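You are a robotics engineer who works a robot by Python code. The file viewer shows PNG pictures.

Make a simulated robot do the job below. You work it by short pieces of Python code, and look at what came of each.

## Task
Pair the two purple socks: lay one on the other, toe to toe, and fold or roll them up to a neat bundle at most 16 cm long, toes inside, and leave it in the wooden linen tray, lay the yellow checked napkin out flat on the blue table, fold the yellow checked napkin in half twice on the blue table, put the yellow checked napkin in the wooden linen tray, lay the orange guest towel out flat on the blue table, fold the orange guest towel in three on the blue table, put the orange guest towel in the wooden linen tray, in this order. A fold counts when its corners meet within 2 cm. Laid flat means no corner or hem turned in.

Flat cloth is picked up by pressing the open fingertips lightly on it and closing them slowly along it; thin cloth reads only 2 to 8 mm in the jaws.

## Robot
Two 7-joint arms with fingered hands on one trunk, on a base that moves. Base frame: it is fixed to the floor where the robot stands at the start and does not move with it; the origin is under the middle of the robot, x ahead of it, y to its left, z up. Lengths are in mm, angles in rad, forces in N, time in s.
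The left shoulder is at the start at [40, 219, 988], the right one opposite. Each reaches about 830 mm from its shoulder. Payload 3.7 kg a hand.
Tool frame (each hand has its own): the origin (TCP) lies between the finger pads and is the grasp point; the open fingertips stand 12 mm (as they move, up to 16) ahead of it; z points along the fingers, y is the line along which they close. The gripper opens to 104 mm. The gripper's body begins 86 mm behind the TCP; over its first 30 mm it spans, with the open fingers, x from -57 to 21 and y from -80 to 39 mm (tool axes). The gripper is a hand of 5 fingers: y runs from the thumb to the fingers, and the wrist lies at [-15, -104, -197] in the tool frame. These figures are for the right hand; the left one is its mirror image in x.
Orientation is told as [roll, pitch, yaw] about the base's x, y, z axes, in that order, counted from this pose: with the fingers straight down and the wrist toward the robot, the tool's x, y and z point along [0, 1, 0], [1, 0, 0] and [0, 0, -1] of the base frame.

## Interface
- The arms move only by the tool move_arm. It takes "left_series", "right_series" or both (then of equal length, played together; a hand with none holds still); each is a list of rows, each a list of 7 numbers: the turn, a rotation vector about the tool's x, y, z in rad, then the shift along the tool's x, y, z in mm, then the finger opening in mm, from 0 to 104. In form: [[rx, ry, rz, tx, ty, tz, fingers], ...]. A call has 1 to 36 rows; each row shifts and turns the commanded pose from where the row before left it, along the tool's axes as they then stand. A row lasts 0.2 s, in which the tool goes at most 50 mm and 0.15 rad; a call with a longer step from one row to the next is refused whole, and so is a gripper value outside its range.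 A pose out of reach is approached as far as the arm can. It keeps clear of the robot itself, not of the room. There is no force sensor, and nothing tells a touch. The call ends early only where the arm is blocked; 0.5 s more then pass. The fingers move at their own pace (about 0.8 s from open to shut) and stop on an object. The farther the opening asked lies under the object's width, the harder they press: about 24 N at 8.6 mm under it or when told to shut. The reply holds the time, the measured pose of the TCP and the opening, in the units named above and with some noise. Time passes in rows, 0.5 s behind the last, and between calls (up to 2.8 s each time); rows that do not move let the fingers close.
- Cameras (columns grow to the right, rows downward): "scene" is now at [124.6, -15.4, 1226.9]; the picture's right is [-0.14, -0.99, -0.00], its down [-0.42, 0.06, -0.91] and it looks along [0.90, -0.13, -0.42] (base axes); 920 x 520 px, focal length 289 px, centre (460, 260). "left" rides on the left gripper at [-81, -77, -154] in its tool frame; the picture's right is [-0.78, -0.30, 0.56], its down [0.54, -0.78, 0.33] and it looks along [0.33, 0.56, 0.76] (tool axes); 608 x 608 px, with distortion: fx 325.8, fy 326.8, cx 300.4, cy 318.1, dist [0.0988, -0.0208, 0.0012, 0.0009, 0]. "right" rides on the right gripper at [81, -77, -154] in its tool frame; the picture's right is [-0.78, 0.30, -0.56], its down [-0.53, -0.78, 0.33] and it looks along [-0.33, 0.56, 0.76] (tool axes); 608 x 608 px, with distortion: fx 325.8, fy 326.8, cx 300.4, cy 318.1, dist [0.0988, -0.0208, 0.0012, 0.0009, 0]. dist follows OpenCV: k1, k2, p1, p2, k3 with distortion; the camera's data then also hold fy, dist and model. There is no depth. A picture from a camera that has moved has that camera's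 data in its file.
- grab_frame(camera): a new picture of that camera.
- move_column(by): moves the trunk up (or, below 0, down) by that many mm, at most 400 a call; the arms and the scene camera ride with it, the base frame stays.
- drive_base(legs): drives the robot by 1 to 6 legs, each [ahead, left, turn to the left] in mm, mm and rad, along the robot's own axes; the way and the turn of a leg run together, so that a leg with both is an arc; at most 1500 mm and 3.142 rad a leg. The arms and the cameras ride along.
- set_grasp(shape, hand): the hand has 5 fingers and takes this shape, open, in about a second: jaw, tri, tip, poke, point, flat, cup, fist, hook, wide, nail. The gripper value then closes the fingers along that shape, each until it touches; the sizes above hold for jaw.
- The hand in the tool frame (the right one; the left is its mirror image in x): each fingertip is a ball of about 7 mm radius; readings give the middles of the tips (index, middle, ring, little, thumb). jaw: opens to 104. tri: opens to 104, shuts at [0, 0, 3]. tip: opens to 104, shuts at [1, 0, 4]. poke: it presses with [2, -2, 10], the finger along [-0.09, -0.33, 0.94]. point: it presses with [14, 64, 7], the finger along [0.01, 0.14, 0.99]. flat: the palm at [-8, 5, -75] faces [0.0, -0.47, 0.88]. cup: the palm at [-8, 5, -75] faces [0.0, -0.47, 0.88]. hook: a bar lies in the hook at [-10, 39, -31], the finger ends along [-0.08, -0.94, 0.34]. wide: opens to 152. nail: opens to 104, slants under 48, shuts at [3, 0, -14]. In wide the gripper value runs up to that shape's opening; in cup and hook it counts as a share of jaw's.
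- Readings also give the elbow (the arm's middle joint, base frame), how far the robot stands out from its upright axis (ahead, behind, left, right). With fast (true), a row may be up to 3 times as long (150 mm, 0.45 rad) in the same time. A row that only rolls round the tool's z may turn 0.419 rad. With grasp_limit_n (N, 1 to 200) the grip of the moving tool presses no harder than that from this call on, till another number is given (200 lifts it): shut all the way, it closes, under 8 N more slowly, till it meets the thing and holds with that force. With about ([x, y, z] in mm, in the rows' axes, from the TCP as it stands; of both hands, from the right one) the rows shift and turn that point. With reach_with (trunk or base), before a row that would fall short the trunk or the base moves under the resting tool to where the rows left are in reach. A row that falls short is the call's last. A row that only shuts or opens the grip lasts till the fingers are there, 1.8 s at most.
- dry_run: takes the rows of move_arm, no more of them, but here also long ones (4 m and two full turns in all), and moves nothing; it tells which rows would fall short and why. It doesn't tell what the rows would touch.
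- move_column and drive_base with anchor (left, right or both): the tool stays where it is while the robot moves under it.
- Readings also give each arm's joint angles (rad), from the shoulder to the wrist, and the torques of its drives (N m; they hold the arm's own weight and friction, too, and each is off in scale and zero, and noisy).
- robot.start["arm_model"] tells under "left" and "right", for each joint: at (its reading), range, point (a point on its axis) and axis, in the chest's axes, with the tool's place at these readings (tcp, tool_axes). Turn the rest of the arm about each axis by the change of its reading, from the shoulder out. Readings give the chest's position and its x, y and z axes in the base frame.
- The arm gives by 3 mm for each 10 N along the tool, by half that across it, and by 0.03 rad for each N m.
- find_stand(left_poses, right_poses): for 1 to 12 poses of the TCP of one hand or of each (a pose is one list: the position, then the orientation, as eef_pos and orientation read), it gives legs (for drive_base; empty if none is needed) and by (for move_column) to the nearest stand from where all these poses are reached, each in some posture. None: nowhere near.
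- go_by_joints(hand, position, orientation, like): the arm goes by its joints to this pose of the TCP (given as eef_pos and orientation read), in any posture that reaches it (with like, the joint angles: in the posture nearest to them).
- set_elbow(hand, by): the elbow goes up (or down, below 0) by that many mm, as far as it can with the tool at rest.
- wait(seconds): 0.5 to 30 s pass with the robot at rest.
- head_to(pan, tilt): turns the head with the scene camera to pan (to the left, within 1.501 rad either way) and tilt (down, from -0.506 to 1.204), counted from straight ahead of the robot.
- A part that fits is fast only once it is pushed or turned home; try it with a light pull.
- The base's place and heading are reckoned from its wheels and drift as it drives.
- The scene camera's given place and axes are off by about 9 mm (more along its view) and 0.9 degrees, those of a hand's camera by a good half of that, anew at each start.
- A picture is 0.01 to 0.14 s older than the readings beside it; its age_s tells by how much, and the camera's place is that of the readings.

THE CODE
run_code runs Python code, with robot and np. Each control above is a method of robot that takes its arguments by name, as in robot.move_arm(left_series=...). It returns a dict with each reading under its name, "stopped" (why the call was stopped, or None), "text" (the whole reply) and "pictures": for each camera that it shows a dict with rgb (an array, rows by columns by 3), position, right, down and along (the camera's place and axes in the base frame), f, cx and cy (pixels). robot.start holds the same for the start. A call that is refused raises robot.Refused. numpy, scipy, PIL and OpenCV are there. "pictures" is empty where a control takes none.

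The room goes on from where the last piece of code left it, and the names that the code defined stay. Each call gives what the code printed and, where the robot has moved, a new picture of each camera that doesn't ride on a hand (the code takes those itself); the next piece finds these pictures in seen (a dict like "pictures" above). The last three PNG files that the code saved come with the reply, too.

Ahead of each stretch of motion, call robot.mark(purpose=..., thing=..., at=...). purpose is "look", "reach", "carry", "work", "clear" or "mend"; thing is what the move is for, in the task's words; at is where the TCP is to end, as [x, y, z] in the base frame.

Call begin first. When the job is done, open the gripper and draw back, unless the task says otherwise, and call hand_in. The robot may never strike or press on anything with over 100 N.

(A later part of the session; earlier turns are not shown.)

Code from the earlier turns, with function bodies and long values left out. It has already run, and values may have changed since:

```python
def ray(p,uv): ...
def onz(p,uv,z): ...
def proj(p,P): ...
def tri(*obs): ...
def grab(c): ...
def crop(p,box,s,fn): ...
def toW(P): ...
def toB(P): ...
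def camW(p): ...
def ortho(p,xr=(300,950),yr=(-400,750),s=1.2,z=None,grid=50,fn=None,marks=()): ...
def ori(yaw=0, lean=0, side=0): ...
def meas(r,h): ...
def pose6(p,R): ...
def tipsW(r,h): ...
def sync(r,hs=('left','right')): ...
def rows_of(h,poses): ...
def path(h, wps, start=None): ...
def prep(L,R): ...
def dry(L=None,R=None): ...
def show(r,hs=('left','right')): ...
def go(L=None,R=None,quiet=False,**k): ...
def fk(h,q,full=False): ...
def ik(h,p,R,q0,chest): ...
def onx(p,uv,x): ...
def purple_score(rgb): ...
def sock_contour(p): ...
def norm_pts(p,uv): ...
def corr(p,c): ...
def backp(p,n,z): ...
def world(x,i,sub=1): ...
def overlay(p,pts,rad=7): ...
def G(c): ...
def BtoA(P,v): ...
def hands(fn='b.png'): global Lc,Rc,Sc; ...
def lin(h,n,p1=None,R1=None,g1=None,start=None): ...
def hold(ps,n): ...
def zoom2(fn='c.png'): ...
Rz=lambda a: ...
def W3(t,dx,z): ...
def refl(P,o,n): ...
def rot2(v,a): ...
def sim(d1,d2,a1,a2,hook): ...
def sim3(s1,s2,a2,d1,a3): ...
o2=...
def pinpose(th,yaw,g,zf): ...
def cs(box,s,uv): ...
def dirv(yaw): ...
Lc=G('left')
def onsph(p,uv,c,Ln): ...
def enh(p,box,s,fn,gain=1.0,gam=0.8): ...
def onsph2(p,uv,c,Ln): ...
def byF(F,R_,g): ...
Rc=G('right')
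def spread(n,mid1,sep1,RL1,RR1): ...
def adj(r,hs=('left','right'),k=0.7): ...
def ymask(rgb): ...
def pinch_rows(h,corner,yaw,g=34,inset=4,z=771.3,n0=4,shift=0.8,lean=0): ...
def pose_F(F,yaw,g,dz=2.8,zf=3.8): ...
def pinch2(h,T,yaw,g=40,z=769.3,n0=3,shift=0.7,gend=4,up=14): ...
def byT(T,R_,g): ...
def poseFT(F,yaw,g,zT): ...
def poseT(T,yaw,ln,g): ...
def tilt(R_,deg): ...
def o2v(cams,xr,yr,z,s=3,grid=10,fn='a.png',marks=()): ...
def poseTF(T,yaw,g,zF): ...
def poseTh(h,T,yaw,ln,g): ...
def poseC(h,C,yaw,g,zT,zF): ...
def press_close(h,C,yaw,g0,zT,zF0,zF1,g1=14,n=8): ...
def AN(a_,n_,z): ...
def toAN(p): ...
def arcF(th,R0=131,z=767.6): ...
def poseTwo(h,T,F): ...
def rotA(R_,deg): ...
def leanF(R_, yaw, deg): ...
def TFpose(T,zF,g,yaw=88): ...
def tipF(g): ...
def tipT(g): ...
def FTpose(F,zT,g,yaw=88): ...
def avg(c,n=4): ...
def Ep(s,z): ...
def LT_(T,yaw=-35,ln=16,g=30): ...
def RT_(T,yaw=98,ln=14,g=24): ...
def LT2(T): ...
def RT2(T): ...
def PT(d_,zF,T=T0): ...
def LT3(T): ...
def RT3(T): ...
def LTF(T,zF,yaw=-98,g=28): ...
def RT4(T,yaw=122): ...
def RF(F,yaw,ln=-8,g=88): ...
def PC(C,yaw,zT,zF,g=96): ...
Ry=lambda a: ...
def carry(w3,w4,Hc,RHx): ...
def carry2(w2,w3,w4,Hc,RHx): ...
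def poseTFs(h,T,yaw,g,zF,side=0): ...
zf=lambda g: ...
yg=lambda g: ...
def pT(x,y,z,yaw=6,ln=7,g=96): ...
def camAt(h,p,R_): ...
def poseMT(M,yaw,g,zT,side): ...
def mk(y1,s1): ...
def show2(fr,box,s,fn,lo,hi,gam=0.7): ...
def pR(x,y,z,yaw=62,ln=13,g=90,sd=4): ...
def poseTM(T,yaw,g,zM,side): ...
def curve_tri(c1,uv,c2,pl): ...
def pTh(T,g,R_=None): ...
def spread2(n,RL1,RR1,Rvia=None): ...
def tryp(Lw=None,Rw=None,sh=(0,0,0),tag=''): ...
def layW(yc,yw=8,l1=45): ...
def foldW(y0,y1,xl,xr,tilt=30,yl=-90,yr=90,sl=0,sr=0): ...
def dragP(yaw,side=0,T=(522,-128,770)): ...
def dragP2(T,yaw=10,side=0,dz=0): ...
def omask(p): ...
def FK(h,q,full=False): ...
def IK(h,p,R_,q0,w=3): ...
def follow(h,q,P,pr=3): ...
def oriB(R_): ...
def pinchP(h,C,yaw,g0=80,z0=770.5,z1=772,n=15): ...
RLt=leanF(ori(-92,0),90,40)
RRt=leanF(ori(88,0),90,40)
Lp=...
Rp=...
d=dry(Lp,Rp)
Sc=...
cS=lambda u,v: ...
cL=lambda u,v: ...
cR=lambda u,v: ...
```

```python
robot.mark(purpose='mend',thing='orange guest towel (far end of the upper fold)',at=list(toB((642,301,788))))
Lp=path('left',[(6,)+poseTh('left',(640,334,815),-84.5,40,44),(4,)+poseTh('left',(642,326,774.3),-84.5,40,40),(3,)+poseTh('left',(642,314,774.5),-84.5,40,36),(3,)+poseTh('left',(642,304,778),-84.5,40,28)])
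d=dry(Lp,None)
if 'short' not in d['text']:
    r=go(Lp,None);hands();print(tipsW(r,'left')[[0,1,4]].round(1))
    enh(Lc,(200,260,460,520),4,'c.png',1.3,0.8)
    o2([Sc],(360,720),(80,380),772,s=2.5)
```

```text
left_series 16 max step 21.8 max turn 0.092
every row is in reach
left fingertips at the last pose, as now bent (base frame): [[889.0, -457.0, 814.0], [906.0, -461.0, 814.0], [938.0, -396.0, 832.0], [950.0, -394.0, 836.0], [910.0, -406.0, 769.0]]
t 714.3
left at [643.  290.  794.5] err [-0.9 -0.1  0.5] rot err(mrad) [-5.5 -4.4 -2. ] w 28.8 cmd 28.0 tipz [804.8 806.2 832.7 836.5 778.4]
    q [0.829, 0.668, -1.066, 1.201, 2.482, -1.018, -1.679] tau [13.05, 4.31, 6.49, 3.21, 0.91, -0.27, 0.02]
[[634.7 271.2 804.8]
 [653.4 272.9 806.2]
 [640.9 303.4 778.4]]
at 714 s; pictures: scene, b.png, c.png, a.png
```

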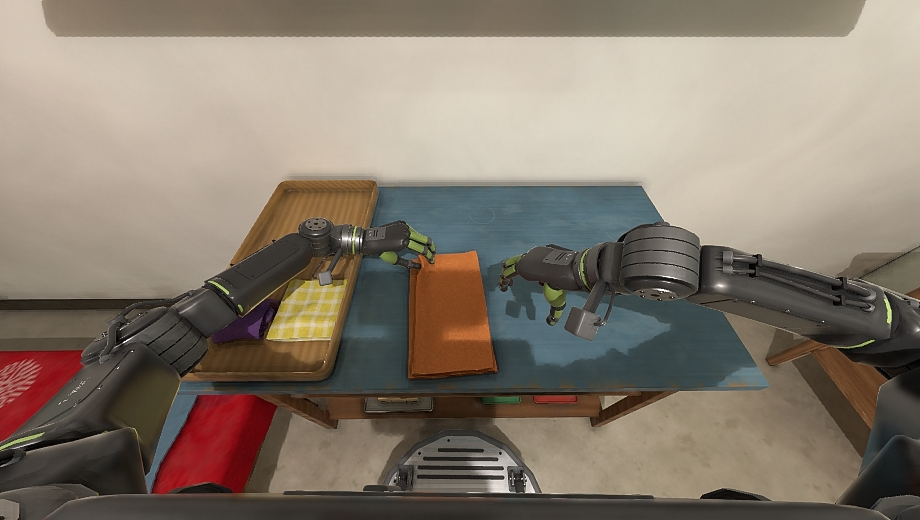

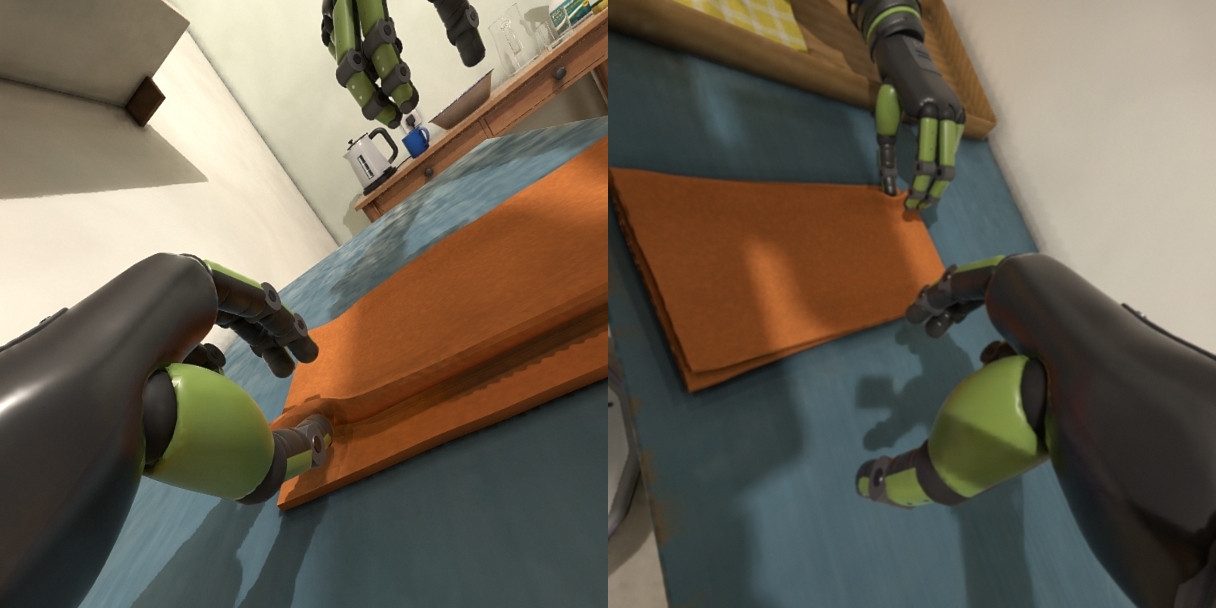

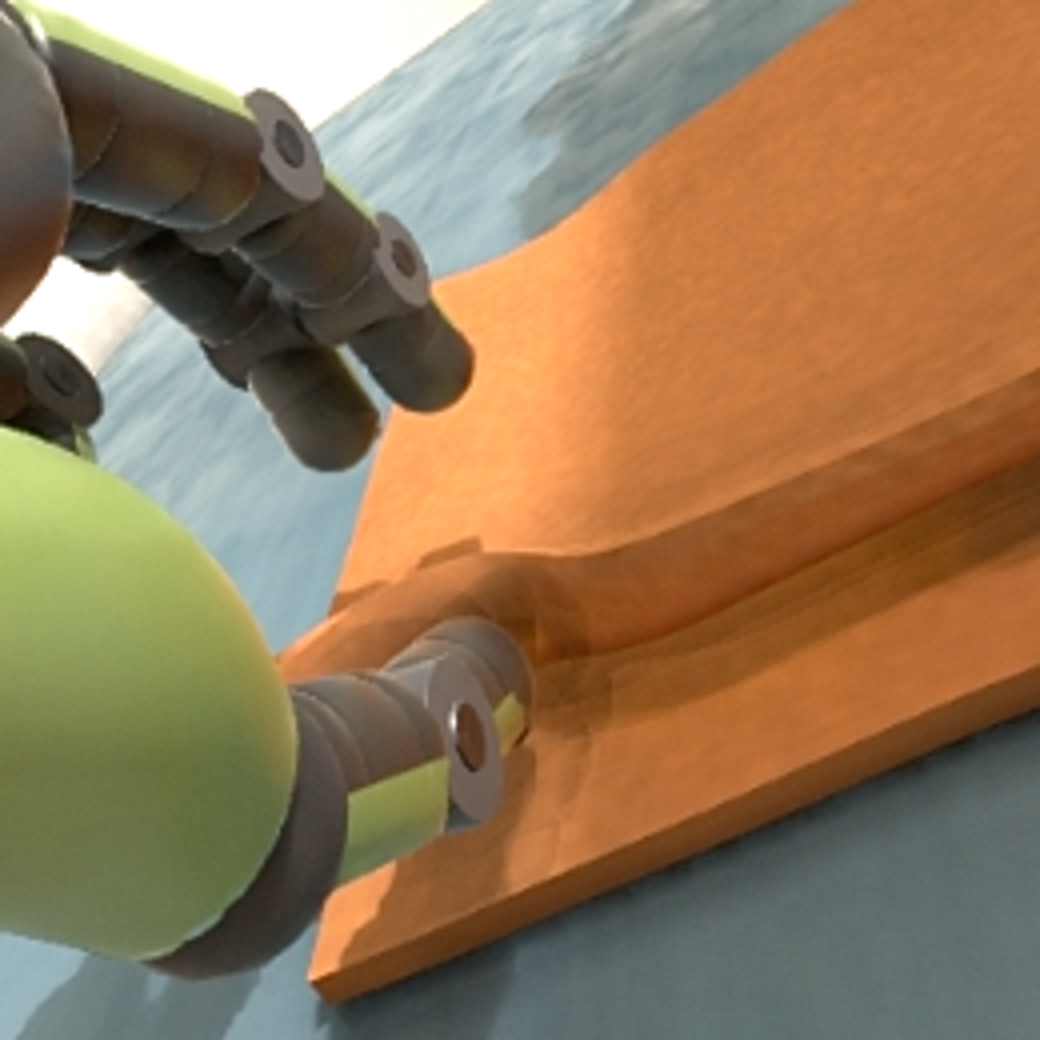

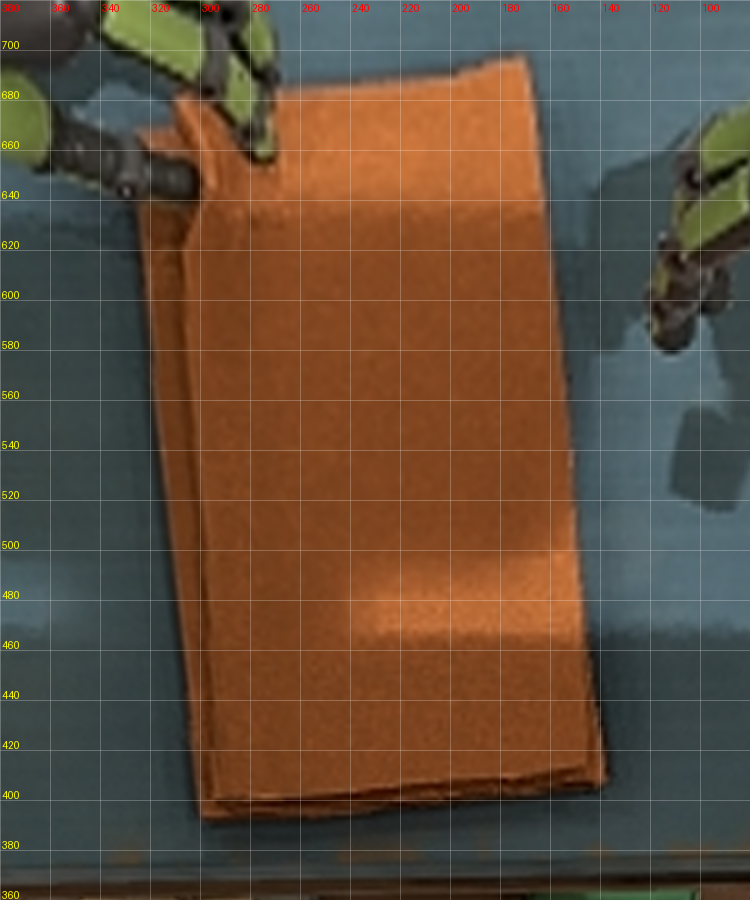

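```python
Lp=path('left',[(4,)+poseTh('left',(642,303.5,778),-84.5,20,26),(3,)+poseTh('left',(642,302.5,778),-84.5,22,10)])
Lp+=[(Lp[-1][0],Lp[-1][1],0)]*2
d=dry(Lp,None)
if 'short' not in d['text']:
    r=go(Lp,None);hands();print(tipsW(r,'left')[[0,1,4]].round(1))
    enh(Lc,(200,260,460,520),4,'c.png',1.3,0.8)
    o2([Sc],(360,720),(80,380),772,s=2.5)
```

```text
left_series 9 max step 3.2 max turn 0.087
every row is in reach
left fingertips at the last pose, as now bent (base frame): [[891.0, -446.0, 790.0], [909.0, -450.0, 791.0], [936.0, -407.0, 835.0], [947.0, -406.0, 840.0], [909.0, -410.0, 775.0]]
t 716.9
left at [639.9 293.1 786.3] err [-3.5  0.2  0.4] rot err(mrad) [-6.3  2.2 -4.3] w 0.1 cmd 0 tipz [783.5 782.6 834.6 839.8 778.3]
    q [1.026, 0.709, -1.29, 1.333, 2.217, -0.894, -1.351] tau [14.14, 2.45, 6.53, 2.4, 0.59, 0.22, 0.13]
[[630.7 285.3 783.5]
 [650.  284.5 782.6]
 [638.3 302.1 778.3]]
at 717 s; pictures: scene, b.png, c.png, a.png
```

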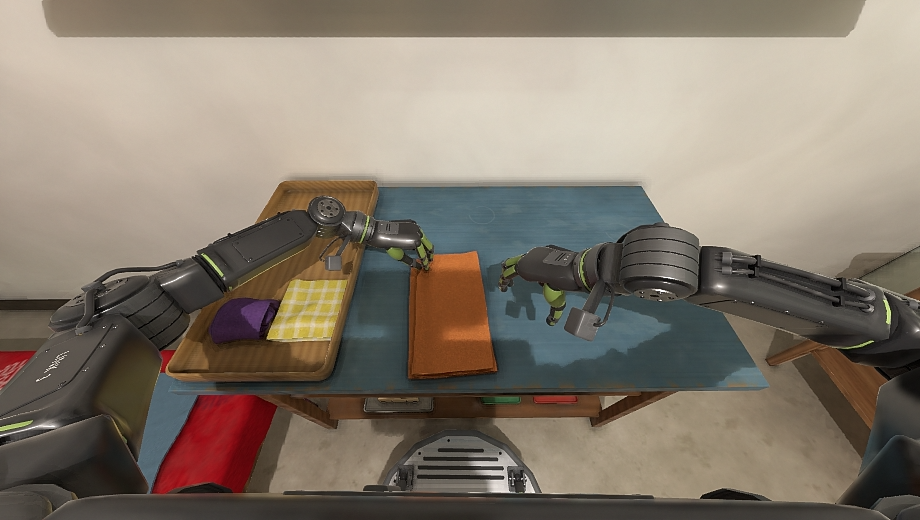

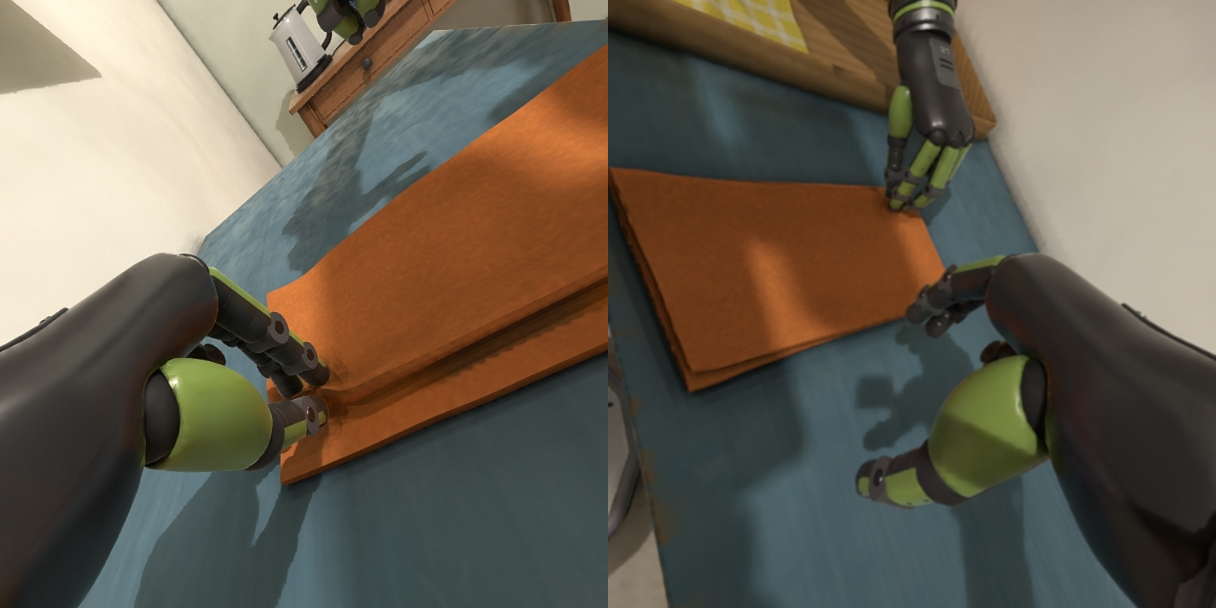

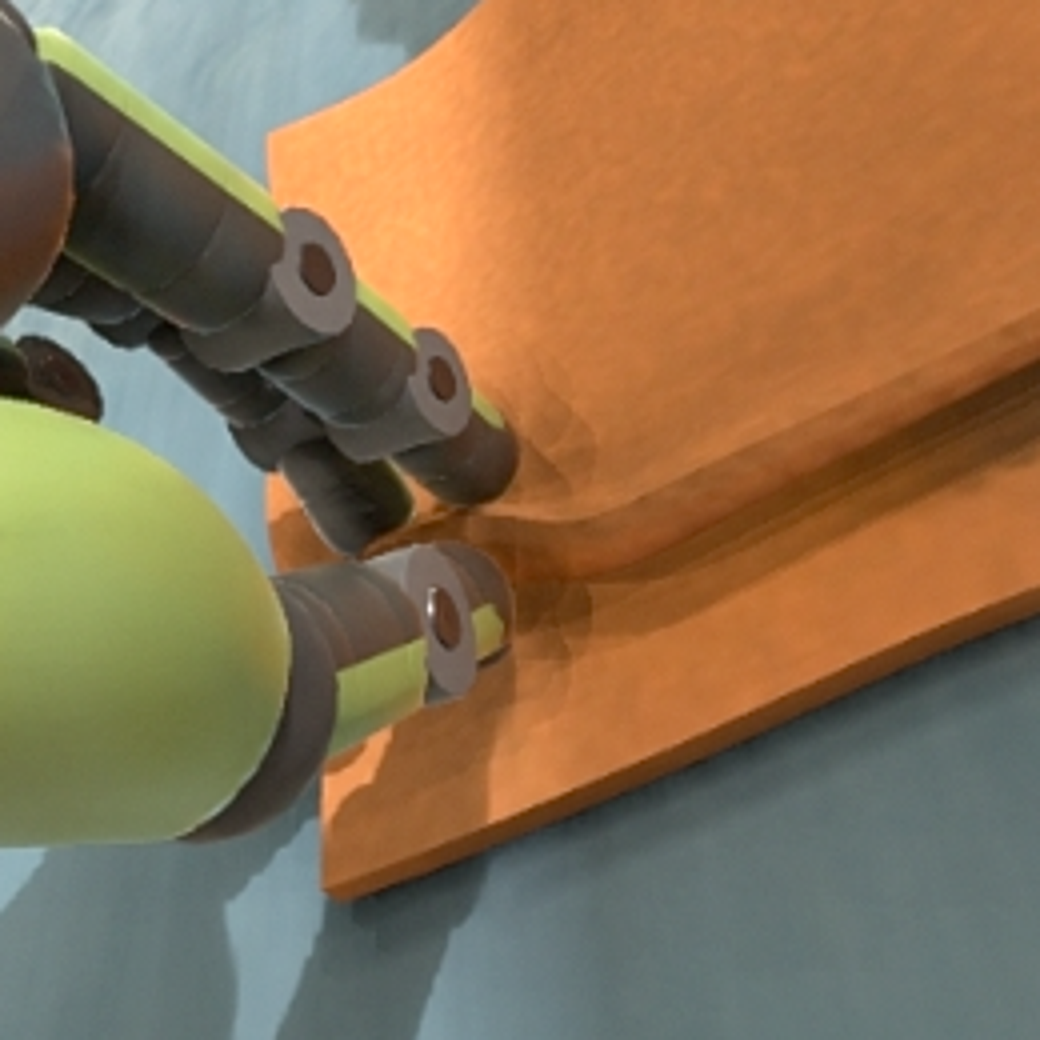

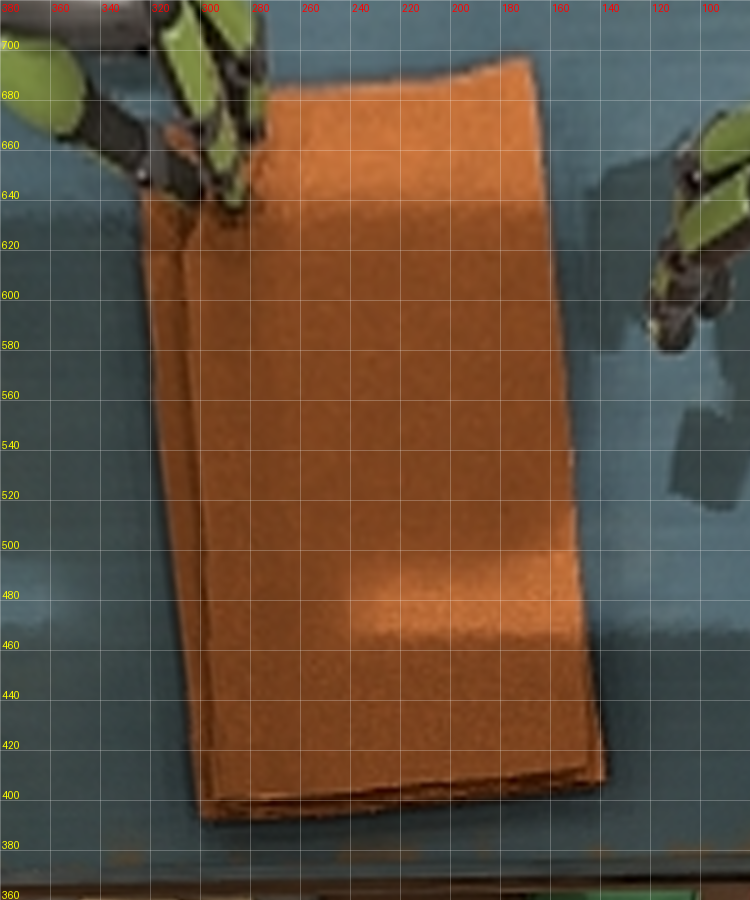

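```python
robot.mark(purpose='mend',thing='orange guest towel (far end of the upper fold)',at=list(toB((642,312,800))))
Lp=path('left',[(3,(643,299,800),ori(-84.5,26),0),(3,(642,312,802),ori(-84.5,34),0)])
r=go(Lp,None);hands();print(tipsW(r,'left')[[0,1,4]].round(1))
enh(Lc,(200,260,460,560),4,'c.png',1.3,0.8)
o2([Sc],(360,720),(80,380),772,s=2.5)
```

```text
t 718.6
left at [640.  311.7 801.6] err [-2.  -0.3 -0.4] rot err(mrad) [-8.2 -4.9 -3.4] w 0.1 cmd 0.0 tipz [800.5 799.8 852.4 857.1 791.9]
    q [0.888, 0.737, -1.112, 1.265, 2.412, -1.002, -1.581] tau [13.14, 3.69, 6.57, 2.77, 0.91, -0.11, 0.08]
[[631.9 304.3 800.5]
 [646.2 304.1 799.8]
 [638.  317.4 791.9]]
at 719 s; pictures: scene, b.png, c.png, a.png
```

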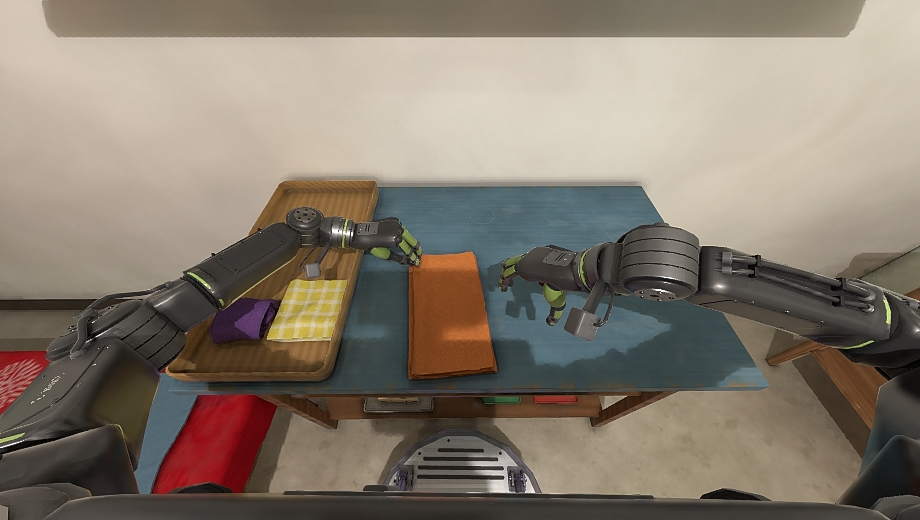

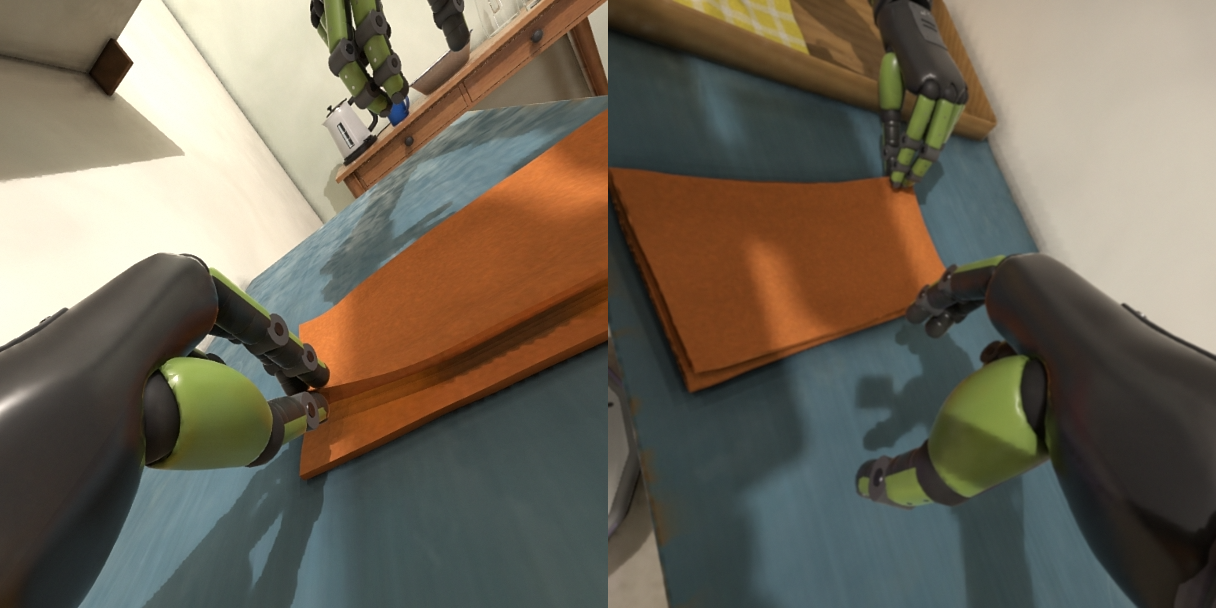

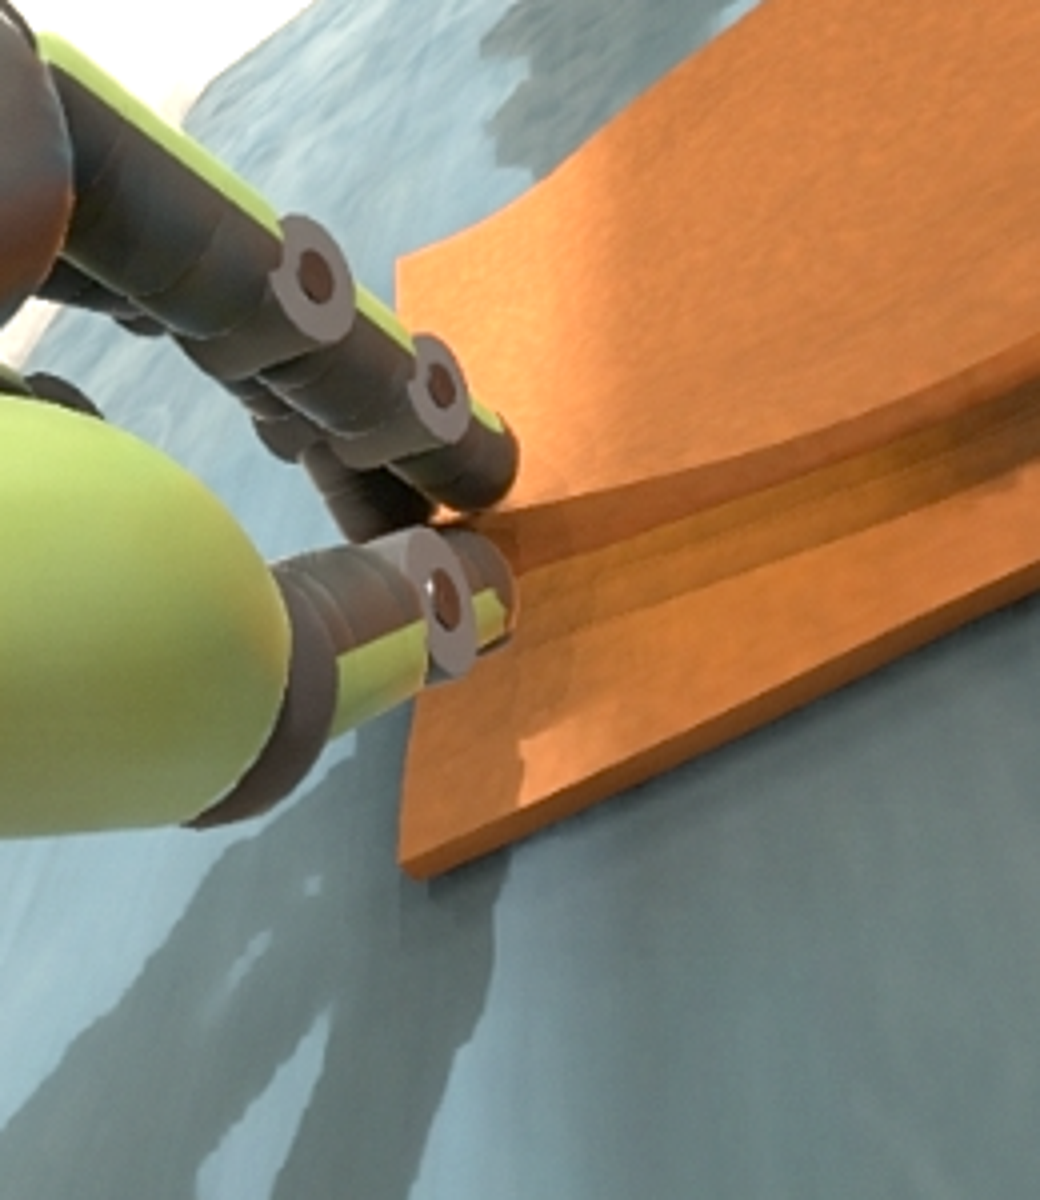

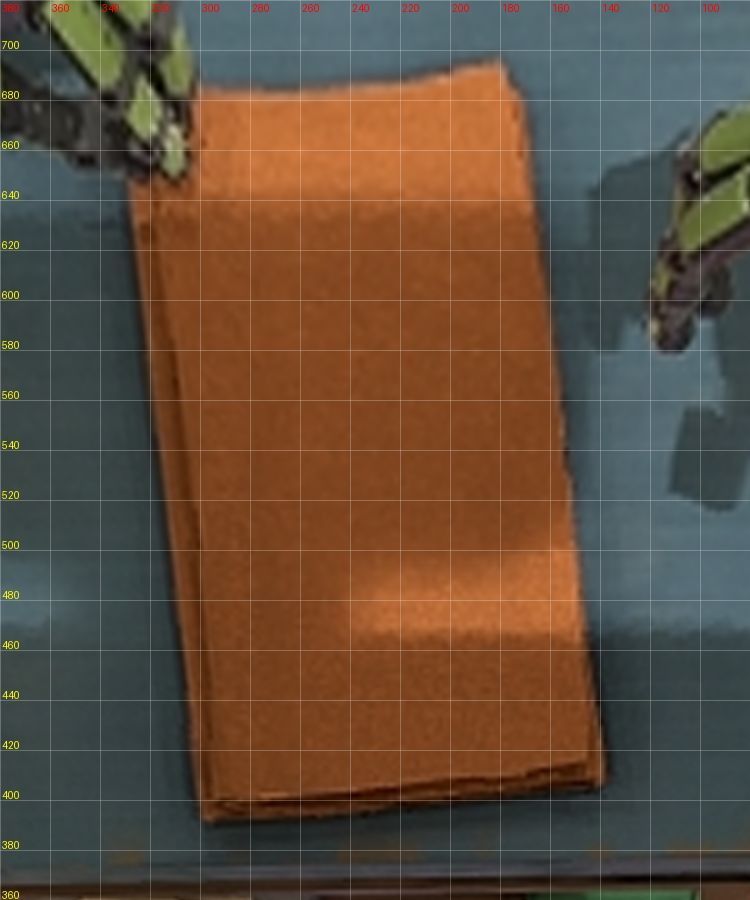

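```python
print('bottom FL',onz(Lc,cs((200,260,460,560),4,(400,862)),766.5))
Lp=path('left',[(4,(642,321.5,786.5),ori(-84.5,38),0)])
r=go(Lp,None);hands();print(tipsW(r,'left')[[0,1,4]].round(1))
enh(Lc,(200,260,460,560),4,'c.png',1.3,0.8)
o2([Sc],(360,720),(80,380),772,s=2.5)
```

```text
bottom FL [665.  330.8 766.5]
t 719.9
left at [639.7 320.  787.4] err [-2.3 -1.5  0.9] rot err(mrad) [-6.   1.8 -4.1] w 0.1 cmd 0.0 tipz [786.9 786.1 837.3 839.6 777.3]
    q [0.826, 0.71, -1.058, 1.173, 2.471, -1.072, -1.689] tau [13.08, 4.44, 5.75, 2.85, 0.78, -0.13, 0.1]
[[631.6 312.5 786.9]
 [645.9 312.3 786.1]
 [637.7 325.  777.3]]
at 720 s; pictures: scene, b.png, c.png, a.png
```

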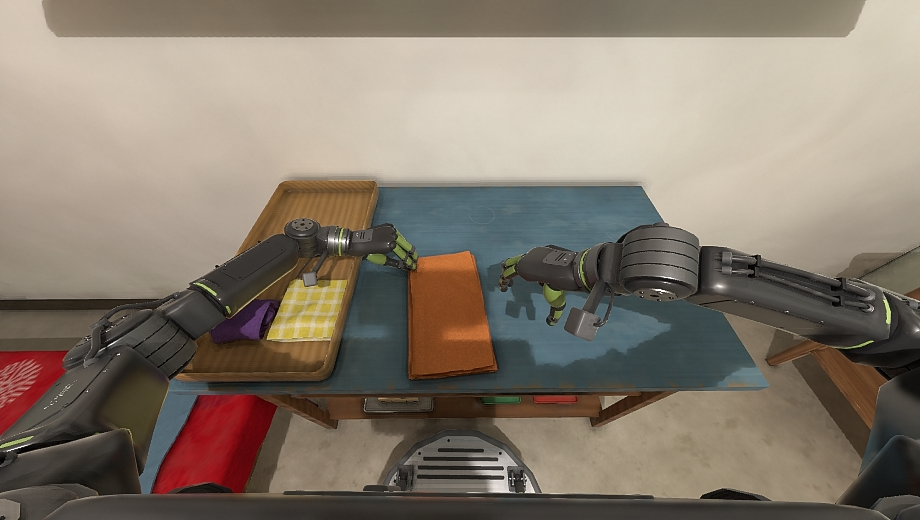

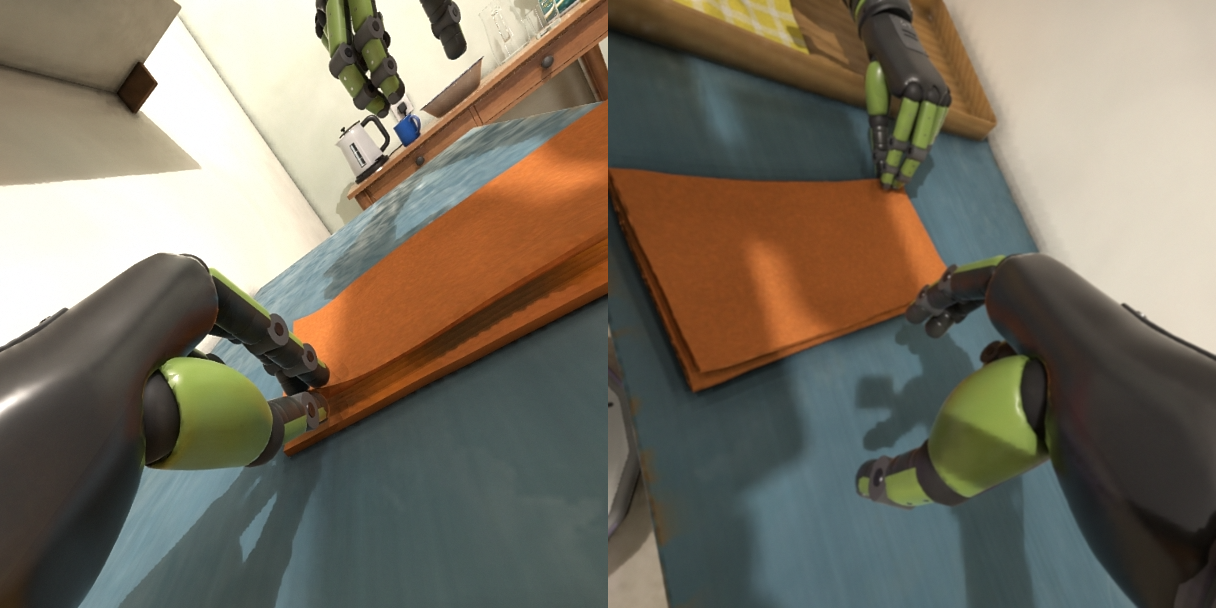

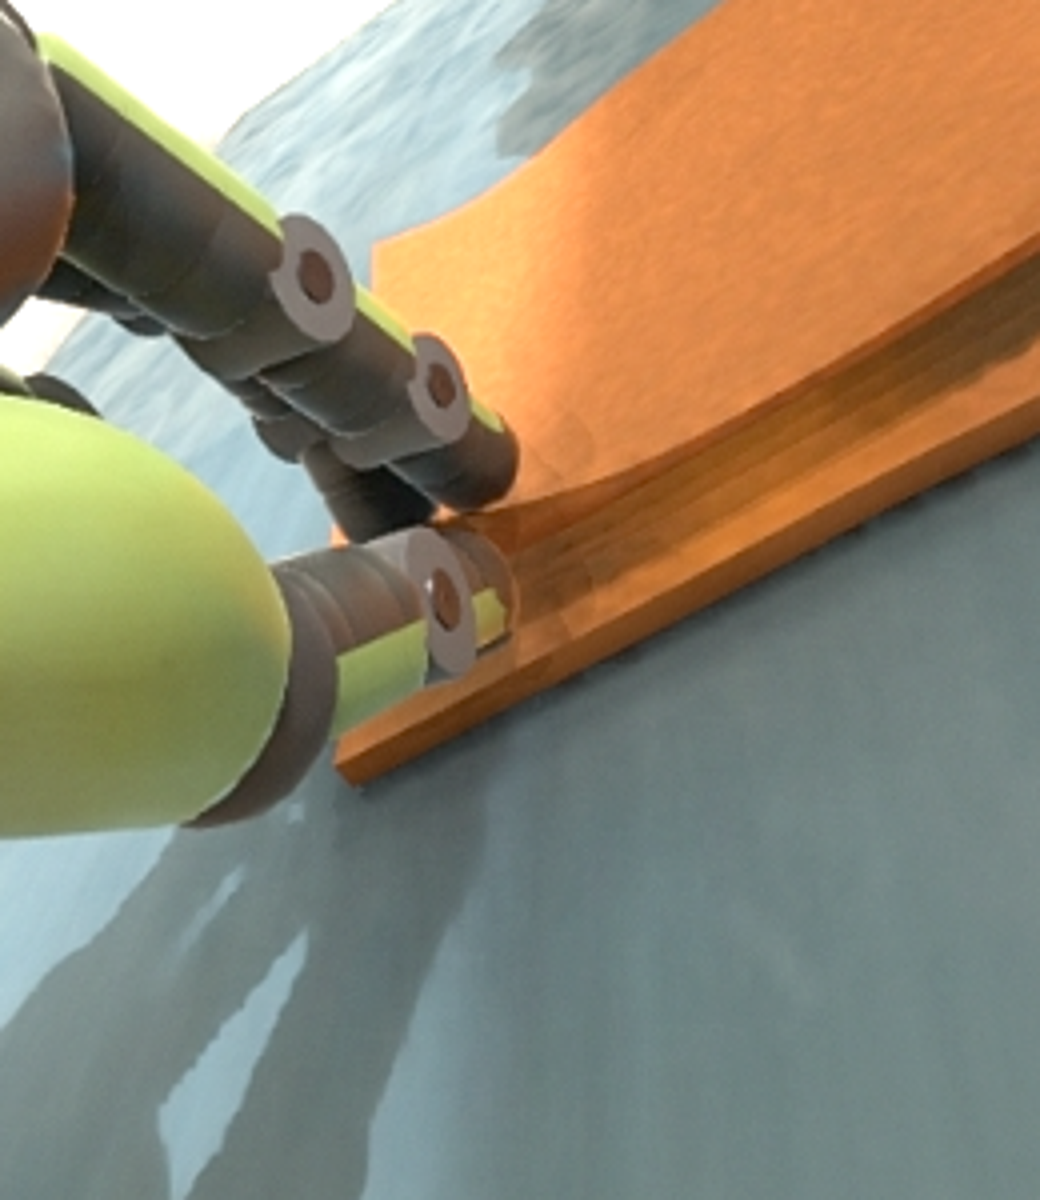

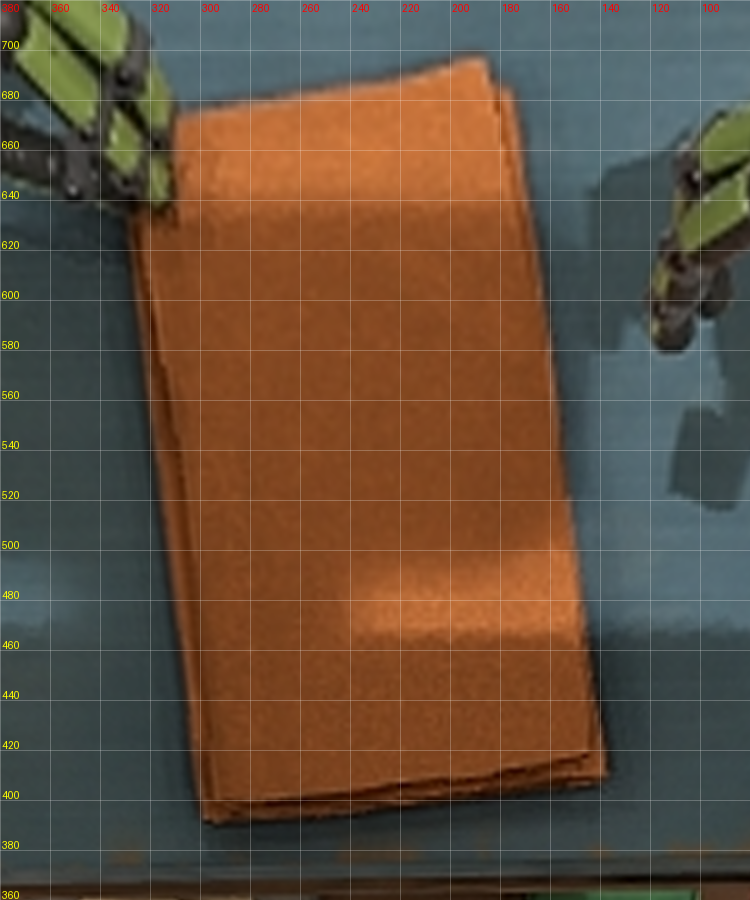

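```python
robot.mark(purpose='clear',thing='orange guest towel',at=list(toB((570,360,870))))
Lp=path('left',[(2,)+poseTh('left',(641,329,778),-84.5,38,16),(2,)+poseTh('left',(640,338,783),-84.5,38,24),(3,(630,345,825),ori(-80,34),36),(4,(570,365,870),ori(-62,28),50)])
d=dry(Lp,None)
if 'short' not in d['text']:
    r=go(Lp,None);hands();Sc=avg('scene',3)
    enh(Sc,(400,240,500,290),12,'c.png',1.3,0.8)
    o2([Sc],(360,720),(80,380),772,s=2.5)
```

```text
left_series 11 max step 23.5 max turn 0.083
every row is in reach
left fingertips at the last pose, as now bent (base frame): [[852.0, -343.0, 868.0], [866.0, -342.0, 867.0], [879.0, -296.0, 926.0], [891.0, -292.0, 929.0], [858.0, -328.0, 861.0]]
t 722.7
left at [568.6 366.9 869.1] err [-1.4  1.9 -0.9] rot err(mrad) [-3.7  0.  -1.8] w 48.9 cmd 50.0 tipz [880.1 880.8 913.7 920.3 851.1]
    q [0.953, 1.265, -1.26, 2.005, 2.166, -0.417, -0.984] tau [8.95, 4.78, 6.62, 2.06, 0.39, 0.46, 0.05]
at 723 s; pictures: scene, b.png, c.png, a.png
```

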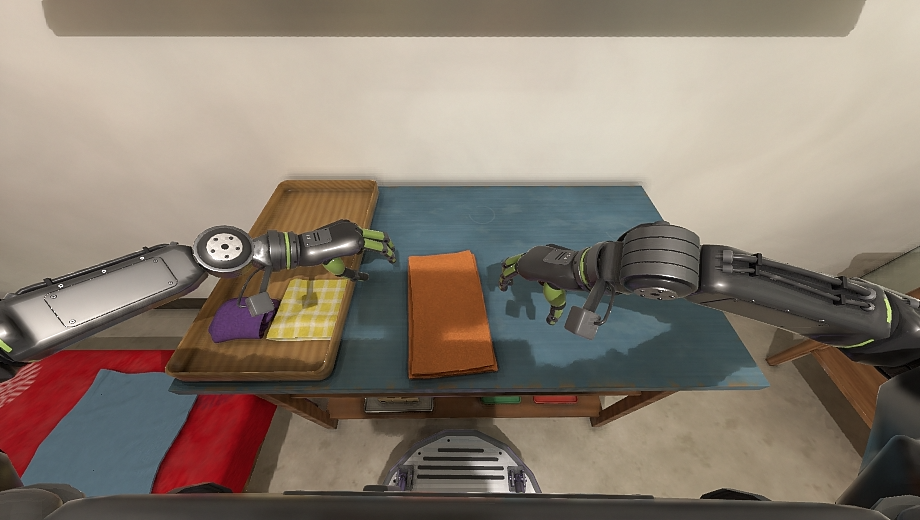

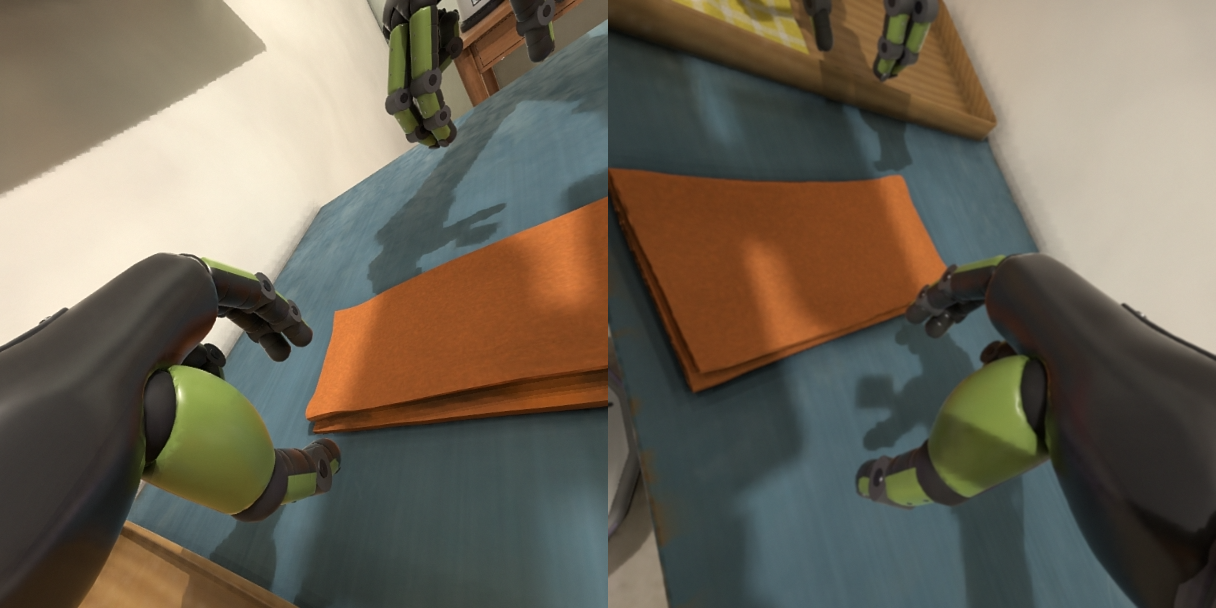

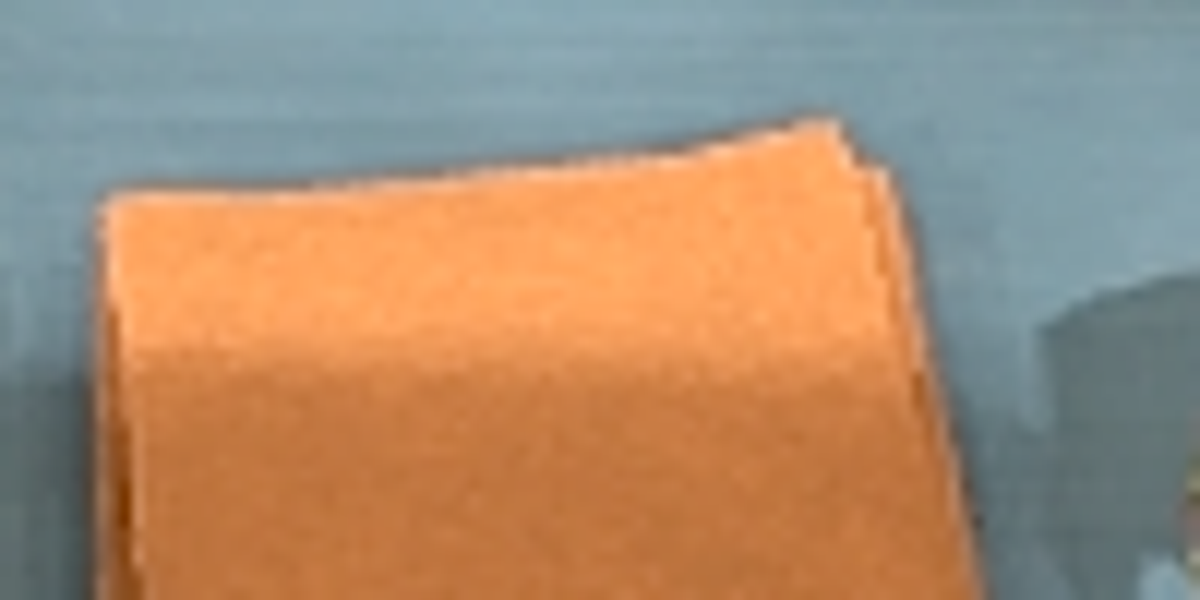

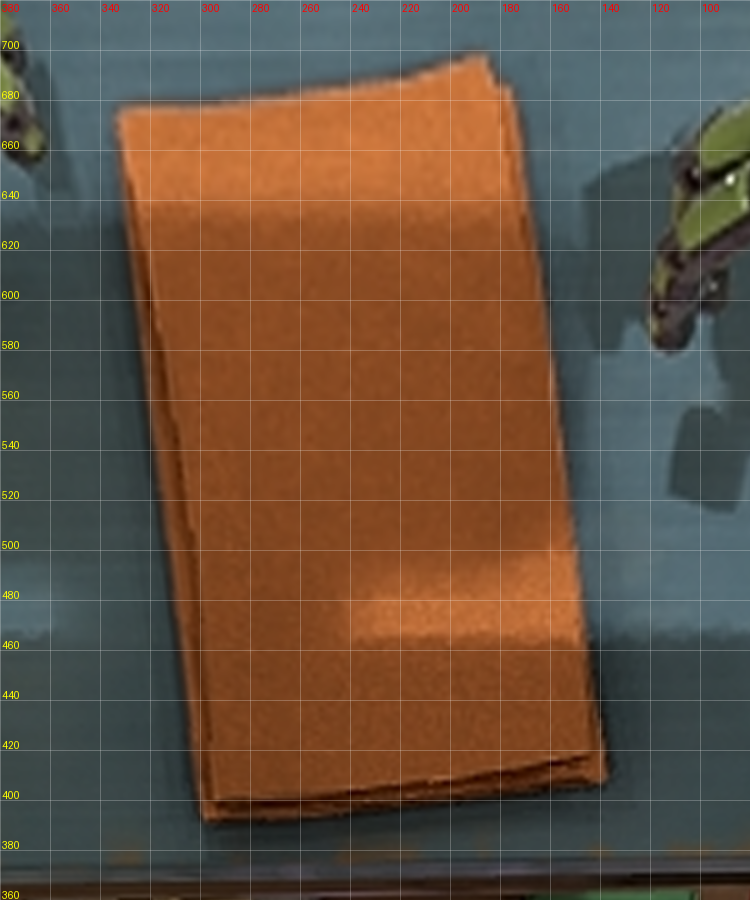

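```python
enh(Lc,(290,295,410,445),8,'d.png',1.2,0.8)
enh(Rc,(0,150,350,410),4,'e.png',1.5,0.8)
enh(Sc,(400,350,510,390),12,'c.png',1.8,0.7)
```

```text
at 723 s; pictures: d.png, e.png, c.png
```

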